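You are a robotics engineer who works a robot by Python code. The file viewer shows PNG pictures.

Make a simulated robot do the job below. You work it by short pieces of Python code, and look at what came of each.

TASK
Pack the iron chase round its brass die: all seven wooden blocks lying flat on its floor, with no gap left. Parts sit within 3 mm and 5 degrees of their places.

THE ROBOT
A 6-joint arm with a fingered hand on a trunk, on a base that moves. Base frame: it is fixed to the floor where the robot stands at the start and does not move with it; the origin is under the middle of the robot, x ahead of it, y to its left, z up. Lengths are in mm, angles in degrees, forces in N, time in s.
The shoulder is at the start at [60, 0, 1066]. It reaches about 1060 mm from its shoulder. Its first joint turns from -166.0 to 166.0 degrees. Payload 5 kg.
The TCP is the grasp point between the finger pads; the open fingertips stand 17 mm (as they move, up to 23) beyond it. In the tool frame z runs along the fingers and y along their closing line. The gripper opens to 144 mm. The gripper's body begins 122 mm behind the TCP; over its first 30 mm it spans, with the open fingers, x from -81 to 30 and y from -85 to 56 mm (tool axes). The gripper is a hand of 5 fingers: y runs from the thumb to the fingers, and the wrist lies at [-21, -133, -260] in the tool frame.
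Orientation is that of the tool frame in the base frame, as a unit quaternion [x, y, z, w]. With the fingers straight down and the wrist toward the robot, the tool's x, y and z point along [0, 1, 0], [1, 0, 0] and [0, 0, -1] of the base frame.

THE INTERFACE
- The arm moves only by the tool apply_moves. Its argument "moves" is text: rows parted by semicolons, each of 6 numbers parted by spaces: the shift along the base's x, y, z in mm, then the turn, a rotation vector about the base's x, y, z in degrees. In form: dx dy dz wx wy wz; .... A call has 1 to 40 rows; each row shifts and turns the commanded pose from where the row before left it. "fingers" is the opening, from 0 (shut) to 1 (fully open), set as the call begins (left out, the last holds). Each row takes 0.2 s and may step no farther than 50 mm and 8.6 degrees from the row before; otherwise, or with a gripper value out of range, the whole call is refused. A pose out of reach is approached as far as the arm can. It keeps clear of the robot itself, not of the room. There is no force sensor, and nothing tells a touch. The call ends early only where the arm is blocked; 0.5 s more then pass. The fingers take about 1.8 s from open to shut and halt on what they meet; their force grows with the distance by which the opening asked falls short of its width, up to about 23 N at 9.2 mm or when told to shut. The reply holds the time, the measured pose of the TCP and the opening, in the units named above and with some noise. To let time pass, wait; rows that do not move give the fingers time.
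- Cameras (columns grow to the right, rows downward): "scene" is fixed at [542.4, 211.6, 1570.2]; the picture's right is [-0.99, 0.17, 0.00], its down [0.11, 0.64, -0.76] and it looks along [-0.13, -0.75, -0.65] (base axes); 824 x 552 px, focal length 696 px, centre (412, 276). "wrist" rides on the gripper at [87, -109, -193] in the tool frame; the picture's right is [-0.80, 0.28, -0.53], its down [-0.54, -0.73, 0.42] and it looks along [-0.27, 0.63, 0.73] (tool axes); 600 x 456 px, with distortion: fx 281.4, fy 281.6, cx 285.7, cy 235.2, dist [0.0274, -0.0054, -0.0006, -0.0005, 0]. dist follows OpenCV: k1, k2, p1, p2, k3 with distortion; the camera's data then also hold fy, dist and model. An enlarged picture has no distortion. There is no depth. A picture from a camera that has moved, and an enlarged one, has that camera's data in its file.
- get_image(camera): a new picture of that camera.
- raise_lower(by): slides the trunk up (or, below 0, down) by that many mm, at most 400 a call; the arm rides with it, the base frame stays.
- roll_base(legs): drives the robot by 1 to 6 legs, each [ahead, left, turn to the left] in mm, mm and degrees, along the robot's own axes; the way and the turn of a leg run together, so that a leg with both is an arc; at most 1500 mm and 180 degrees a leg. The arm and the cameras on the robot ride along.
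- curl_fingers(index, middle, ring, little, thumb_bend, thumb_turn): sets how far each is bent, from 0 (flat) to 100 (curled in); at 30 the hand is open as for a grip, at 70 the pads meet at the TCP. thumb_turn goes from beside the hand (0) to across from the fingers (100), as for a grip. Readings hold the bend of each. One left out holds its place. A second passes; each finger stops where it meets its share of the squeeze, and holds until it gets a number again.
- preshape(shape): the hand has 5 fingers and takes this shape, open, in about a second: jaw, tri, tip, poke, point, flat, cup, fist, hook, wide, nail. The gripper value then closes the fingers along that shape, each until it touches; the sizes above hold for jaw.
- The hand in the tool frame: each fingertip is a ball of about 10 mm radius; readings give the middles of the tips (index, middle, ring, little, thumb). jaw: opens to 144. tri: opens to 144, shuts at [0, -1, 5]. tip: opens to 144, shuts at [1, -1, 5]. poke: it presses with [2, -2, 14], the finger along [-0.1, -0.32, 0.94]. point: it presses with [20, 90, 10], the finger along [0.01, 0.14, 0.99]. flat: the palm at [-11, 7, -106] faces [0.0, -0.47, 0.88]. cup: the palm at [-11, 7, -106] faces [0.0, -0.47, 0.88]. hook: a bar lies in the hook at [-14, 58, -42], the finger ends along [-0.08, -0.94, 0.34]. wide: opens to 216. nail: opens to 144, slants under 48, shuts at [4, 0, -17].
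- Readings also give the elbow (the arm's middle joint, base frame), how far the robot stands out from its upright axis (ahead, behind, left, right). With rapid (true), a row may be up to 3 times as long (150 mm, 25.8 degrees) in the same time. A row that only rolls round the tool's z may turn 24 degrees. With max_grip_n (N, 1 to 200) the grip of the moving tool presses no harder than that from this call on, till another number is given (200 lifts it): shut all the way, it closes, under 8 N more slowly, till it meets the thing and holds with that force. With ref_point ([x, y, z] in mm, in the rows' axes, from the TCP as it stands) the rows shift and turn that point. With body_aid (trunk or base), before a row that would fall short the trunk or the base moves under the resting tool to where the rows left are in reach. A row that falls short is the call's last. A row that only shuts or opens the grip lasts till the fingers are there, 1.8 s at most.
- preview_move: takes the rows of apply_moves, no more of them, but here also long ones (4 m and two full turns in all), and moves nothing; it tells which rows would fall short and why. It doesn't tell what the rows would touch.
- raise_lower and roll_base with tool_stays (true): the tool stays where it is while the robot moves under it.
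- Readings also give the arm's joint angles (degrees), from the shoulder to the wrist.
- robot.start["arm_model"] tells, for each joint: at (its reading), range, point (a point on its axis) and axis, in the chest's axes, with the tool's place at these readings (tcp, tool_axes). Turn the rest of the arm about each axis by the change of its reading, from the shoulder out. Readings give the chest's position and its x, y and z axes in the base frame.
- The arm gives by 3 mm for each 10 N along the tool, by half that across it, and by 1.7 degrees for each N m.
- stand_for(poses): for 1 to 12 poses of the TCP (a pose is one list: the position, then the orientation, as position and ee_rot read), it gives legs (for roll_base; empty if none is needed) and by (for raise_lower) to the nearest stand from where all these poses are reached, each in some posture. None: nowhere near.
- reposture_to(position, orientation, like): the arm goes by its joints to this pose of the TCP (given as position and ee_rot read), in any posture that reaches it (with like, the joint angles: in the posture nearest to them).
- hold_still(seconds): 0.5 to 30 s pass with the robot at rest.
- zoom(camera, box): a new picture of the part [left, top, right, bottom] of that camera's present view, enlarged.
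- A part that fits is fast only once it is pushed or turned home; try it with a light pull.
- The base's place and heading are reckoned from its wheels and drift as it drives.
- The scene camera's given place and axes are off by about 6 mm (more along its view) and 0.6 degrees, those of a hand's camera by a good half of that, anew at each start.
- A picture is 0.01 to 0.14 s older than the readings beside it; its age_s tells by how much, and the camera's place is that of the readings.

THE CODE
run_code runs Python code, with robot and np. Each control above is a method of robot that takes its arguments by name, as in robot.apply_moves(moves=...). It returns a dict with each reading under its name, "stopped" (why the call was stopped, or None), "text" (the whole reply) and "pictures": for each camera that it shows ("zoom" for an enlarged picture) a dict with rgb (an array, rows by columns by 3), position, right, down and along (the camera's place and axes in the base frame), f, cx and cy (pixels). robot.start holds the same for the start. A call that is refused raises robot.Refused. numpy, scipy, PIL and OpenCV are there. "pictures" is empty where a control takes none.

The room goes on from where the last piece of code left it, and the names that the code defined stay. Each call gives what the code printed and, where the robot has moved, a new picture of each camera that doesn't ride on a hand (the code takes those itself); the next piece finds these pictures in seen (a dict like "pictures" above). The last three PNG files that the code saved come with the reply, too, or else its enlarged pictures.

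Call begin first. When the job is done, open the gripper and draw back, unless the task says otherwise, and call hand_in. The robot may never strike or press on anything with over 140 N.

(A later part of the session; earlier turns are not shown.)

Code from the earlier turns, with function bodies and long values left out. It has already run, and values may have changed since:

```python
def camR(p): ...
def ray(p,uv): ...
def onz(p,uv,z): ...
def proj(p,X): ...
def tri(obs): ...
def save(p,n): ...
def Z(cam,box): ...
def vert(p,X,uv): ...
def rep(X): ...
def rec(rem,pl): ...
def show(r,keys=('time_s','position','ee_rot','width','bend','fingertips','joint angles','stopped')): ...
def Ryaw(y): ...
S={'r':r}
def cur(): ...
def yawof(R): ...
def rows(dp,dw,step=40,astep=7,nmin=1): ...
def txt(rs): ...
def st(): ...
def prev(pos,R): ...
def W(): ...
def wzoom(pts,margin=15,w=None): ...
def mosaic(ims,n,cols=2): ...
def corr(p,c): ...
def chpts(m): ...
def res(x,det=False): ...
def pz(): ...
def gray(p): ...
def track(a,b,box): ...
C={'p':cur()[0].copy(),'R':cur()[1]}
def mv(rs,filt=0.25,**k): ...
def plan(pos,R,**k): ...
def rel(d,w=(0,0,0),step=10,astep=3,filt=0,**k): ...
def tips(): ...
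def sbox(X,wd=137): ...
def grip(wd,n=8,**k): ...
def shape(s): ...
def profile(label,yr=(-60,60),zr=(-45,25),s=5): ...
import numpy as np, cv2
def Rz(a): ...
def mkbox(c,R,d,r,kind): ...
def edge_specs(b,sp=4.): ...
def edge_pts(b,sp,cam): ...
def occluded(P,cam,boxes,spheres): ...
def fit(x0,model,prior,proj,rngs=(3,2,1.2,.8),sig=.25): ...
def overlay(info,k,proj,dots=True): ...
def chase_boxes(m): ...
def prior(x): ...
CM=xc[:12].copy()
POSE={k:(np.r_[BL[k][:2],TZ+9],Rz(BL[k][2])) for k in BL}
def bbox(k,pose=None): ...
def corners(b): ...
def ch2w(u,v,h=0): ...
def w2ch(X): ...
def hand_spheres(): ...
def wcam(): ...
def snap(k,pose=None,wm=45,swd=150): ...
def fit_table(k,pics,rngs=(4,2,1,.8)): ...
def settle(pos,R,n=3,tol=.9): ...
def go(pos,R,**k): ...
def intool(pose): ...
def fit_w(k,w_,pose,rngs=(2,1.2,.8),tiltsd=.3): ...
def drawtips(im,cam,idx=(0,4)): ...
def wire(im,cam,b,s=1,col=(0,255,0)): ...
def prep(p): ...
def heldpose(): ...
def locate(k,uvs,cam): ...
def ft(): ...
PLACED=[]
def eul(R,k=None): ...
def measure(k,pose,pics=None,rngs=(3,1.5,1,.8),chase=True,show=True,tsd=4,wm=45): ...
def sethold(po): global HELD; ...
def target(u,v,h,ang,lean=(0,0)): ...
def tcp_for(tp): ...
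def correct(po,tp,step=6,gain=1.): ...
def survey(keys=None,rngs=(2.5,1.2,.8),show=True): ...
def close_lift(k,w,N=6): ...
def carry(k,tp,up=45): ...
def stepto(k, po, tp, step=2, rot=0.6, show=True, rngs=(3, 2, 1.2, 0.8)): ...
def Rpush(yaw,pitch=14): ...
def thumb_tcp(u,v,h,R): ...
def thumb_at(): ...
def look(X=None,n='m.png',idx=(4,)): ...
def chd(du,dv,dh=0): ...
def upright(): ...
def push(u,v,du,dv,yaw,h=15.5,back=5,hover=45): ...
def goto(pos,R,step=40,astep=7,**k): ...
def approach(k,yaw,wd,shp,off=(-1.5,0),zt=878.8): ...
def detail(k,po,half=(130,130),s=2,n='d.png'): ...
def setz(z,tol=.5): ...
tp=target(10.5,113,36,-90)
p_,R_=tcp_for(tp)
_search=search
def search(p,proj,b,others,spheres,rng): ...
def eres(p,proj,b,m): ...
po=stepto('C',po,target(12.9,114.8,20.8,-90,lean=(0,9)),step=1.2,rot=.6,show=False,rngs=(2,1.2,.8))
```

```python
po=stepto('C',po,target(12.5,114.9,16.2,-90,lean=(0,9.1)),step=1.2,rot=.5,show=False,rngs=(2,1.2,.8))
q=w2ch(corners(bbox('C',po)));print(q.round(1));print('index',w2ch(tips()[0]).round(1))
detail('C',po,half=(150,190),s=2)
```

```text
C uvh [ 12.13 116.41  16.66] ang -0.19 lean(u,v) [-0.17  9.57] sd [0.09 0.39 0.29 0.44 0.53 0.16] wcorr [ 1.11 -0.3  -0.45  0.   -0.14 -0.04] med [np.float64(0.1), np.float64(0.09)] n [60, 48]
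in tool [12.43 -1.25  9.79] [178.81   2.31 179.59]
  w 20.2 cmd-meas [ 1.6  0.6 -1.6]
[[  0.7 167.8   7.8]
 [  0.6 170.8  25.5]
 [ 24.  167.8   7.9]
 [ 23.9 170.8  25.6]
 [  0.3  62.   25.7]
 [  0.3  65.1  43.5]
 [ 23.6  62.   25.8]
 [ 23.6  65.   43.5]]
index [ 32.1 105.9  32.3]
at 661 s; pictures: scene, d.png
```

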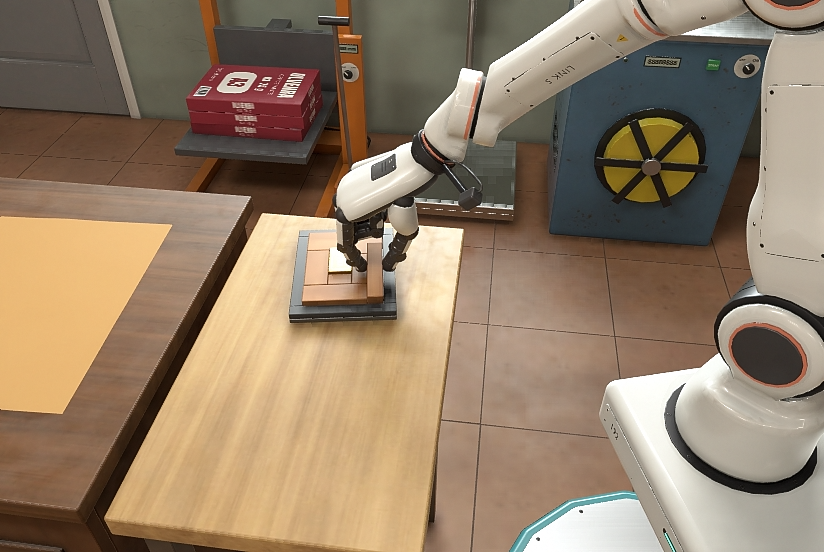

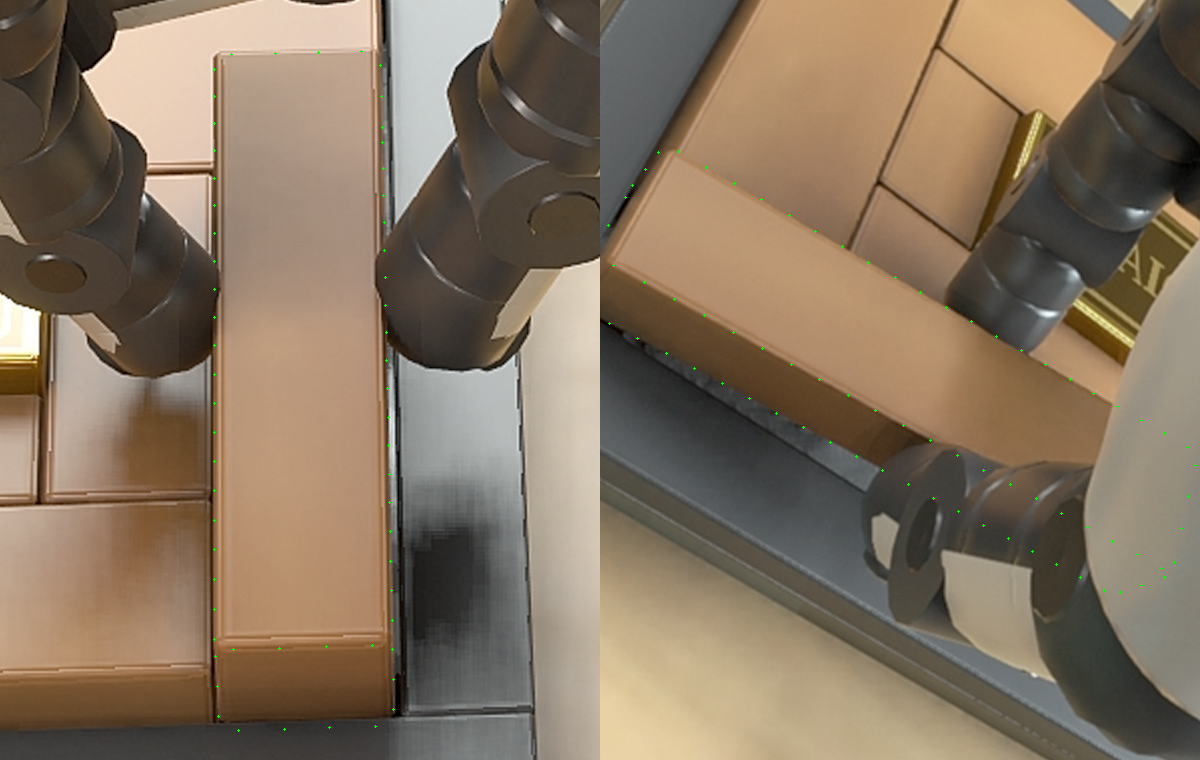

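```python
po=stepto('C',po,target(12.6,115.1,14.6,-90,lean=(0,9.5)),step=1.,rot=.5,show=False,rngs=(2,1.2,.8))
q=w2ch(corners(bbox('C',po)));print(q[[0,2,4,6]].round(1));print('index',w2ch(tips()[0]).round(1))
detail('C',po,half=(150,190),s=2)
```

```text
C uvh [ 12.19 116.45  15.45] ang 0.28 lean(u,v) [0.27 9.21] sd [0.1  0.36 0.31 0.48 0.61 0.21] wcorr [-0.13  0.15 -0.85  0.03  0.01 -0.05] med [np.float64(0.16), np.float64(0.32)] n [58, 45]
in tool [12.46 -2.01 10.24] [178.29   2.19 179.21]
  w 19.1 cmd-meas [ 1.1 -0.7 -2.8]
[[  0.2 167.9   7. ]
 [ 23.5 168.    6.9]
 [  0.8  62.   24.2]
 [ 24.1  62.1  24.1]]
index [ 32.2 105.9  30.4]
at 662 s; pictures: scene, d.png
```

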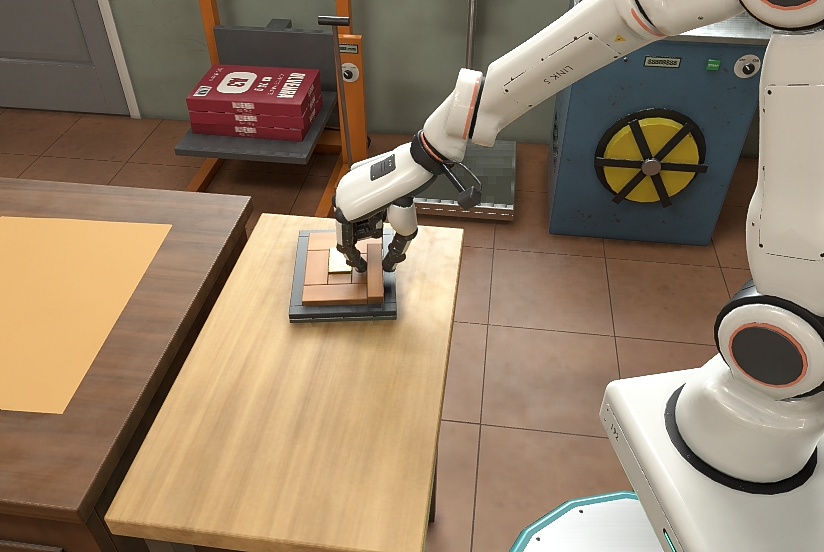

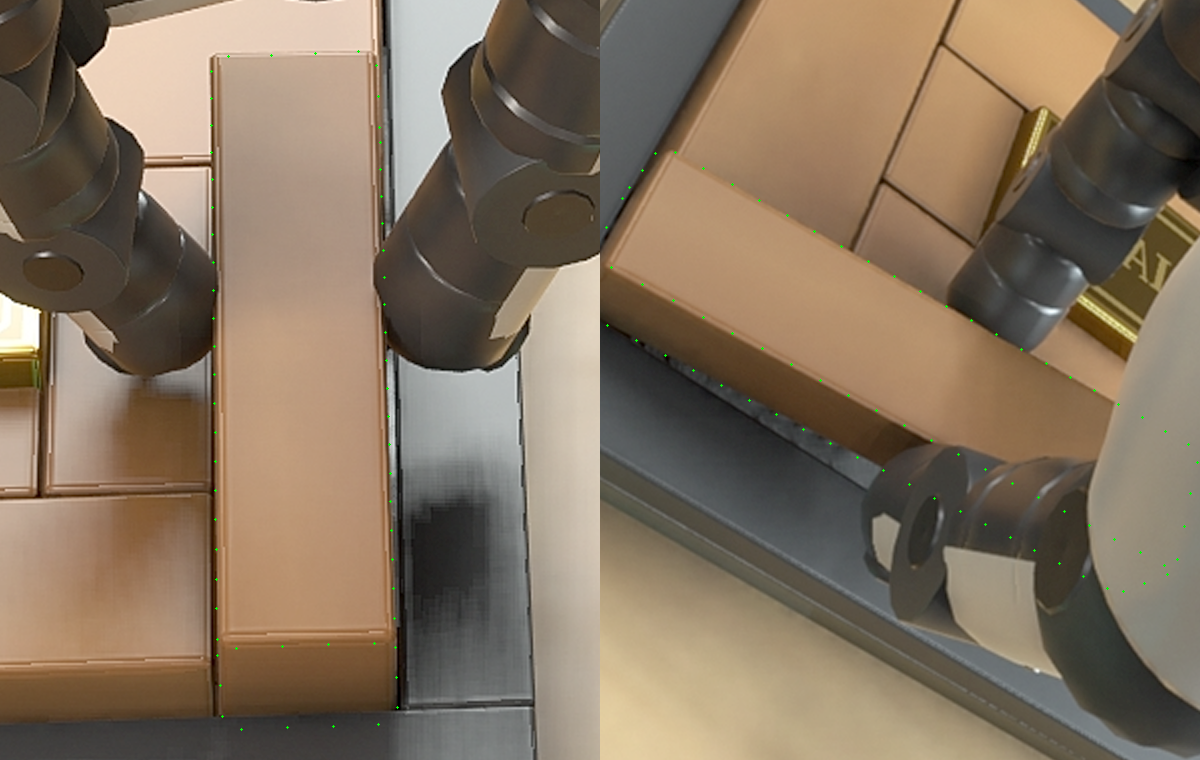

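```python
grip(29,n=5);print(S['r']['width'])
rel((0,0,12),step=3);rel((0,0,30),step=8);goto(C['p']+[-150,0,25],-8,step=15,astep=3)
POSE['C']=target(12.3,113.7,0,90);PLACED.append('C');survey()
zz=Z('scene',(273,222,423,327));save(zz,'b.png')
```

```text
27.6
chase shift [0.12 0.   0.02] die [-0.4  -0.31]
B u 84.0..119.8 v 47.8..131.3 ang 0.35
E u 48.6..119.9 v 0.1..47.5 ang 0.10
F u 1.0..48.6 v 0.1..59.6 ang -0.24
A u 25.2..48.6 v 59.7..131.1 ang -0.10
G u 49.2..84.6 v 107.5..130.9 ang 0.16
D u 24.4..119.9 v 131.0..166.9 ang 0.34
C u 1.1..24.5 v 59.7..167.0 ang 0.05
at 671 s; pictures: scene, a.png, b.png
```

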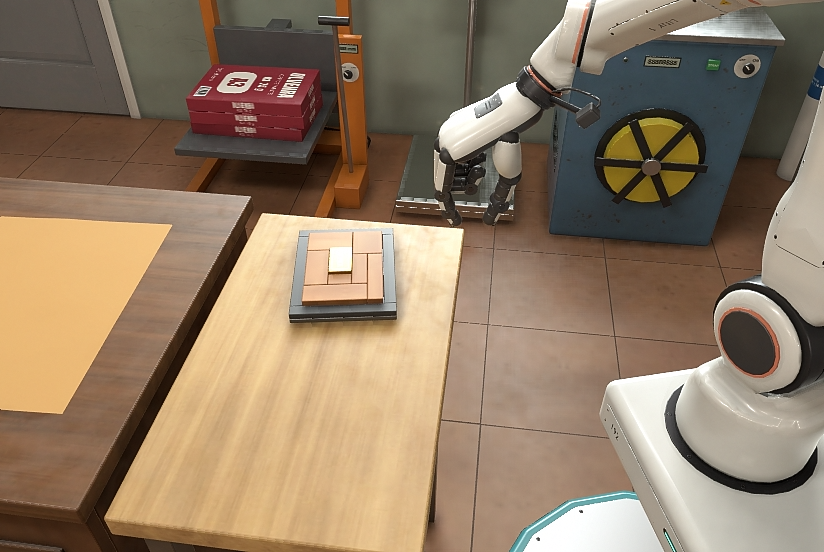

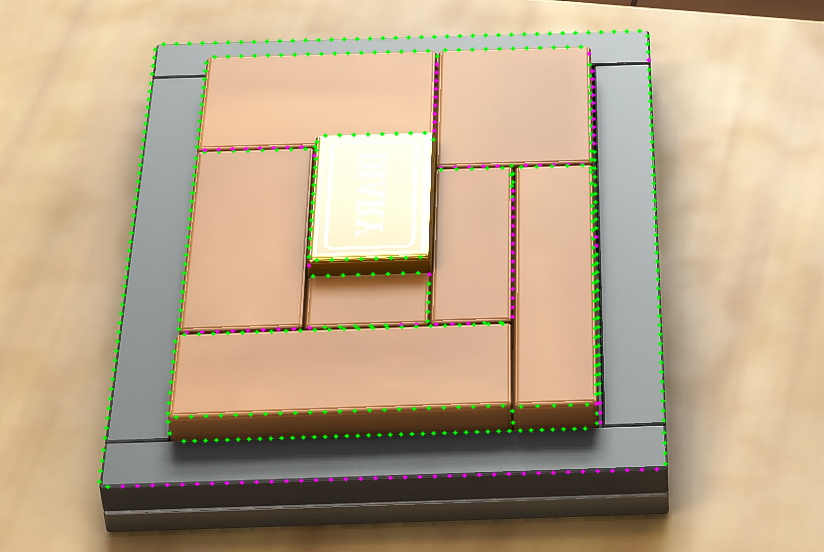

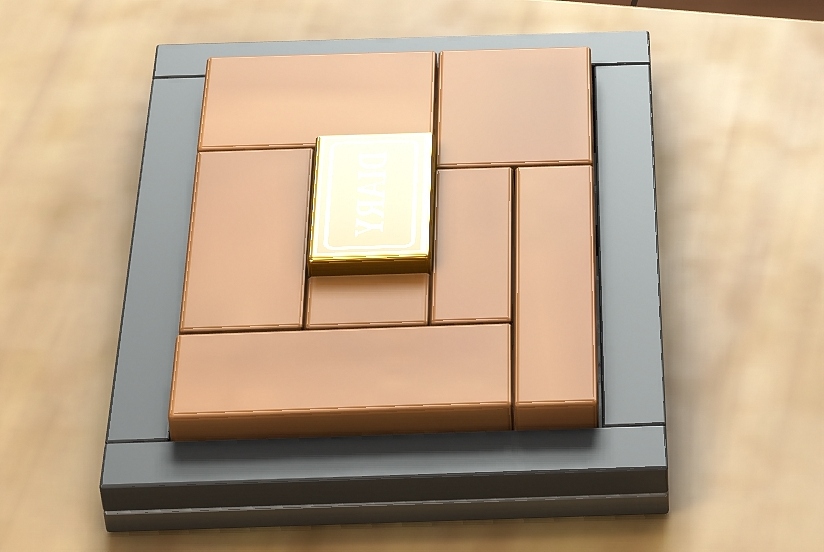

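```python
goto((430,-720,975),-8,step=20);S['r']=robot.hold_still(seconds=.5)
allc=np.vstack([corners(b) for b in chase_boxes(CM)])
w_=wzoom(allc,margin=10,w=wcam());prep(w_);save(w_,'a.png')
s_=Z('scene',(273,222,423,327));prep(s_)
for k in 'CD': measure(k,POSE[k],pics=(s_,w_),rngs=(1.2,.8),tsd=1.5,show=False)
goto((300,-620,1060),-8,step=25,fingers=1.0);shape('jaw');S['r']=robot.hold_still(seconds=2);st()
zz=Z('scene',(273,222,423,327));save(zz,'b.png')
```

```text
C uvh [ 12.68 113.48  -0.26] ang 0.19 lean(u,v) [ 1.3  -0.06] sd [0.11 0.17 0.31 0.43 0.73 0.15] wcorr [ 0.07 -0.27 -0.77  0.03 -0.09  0.01] med [np.float64(0.37), np.float64(0.16)] n [66, 62]
D uvh [ 72.18 149.19   0.24] ang 0.31 lean(u,v) [ 0.02 -0.31] sd [0.14 0.09 0.12 0.44 0.21 0.14] wcorr [-0.14 -0.01 -0.9  -0.01 -0.12  0.02] med [np.float64(0.01), np.float64(0.08)] n [56, 62]
t 679.4 pos [ 300.1 -618.  1060.4] yaw -8.03 tilt [-0.06  0.25] w 138.0 J [75.1, -3.9, 0.0, 113.6, 19.5, 71.6, -103.8]
at 679 s; pictures: scene, a.png, b.png
```

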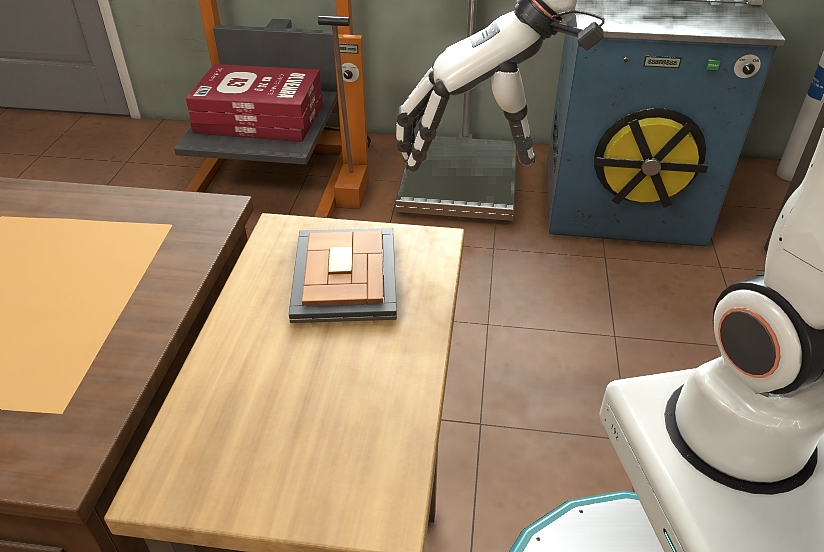

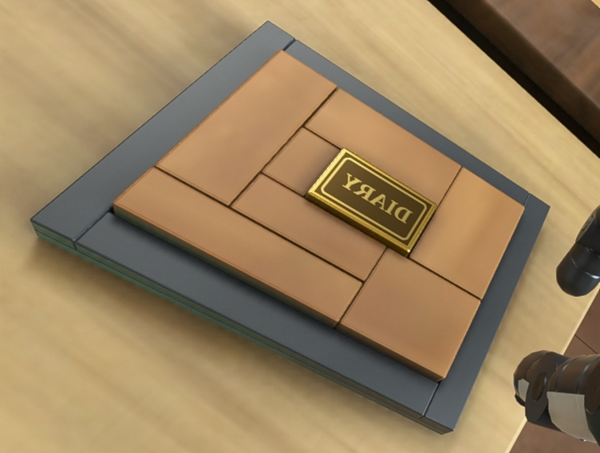

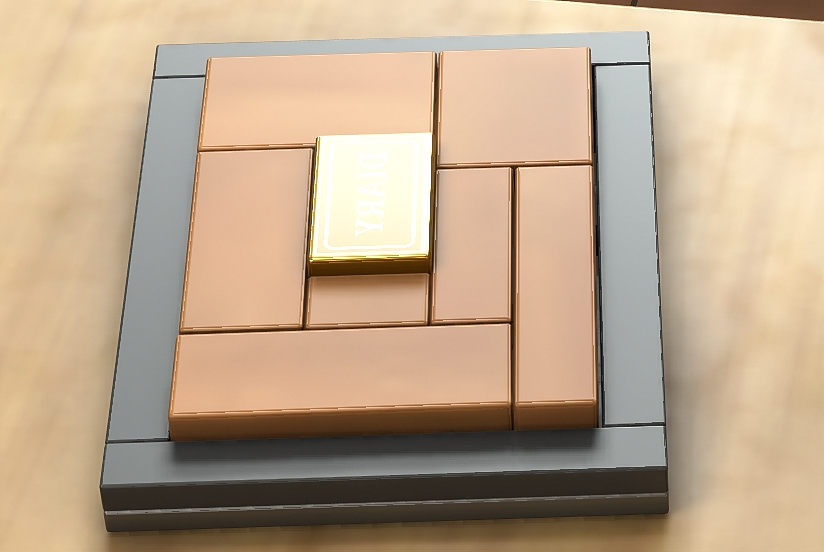

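Request:
hand_in()

```text
Handed in.
```

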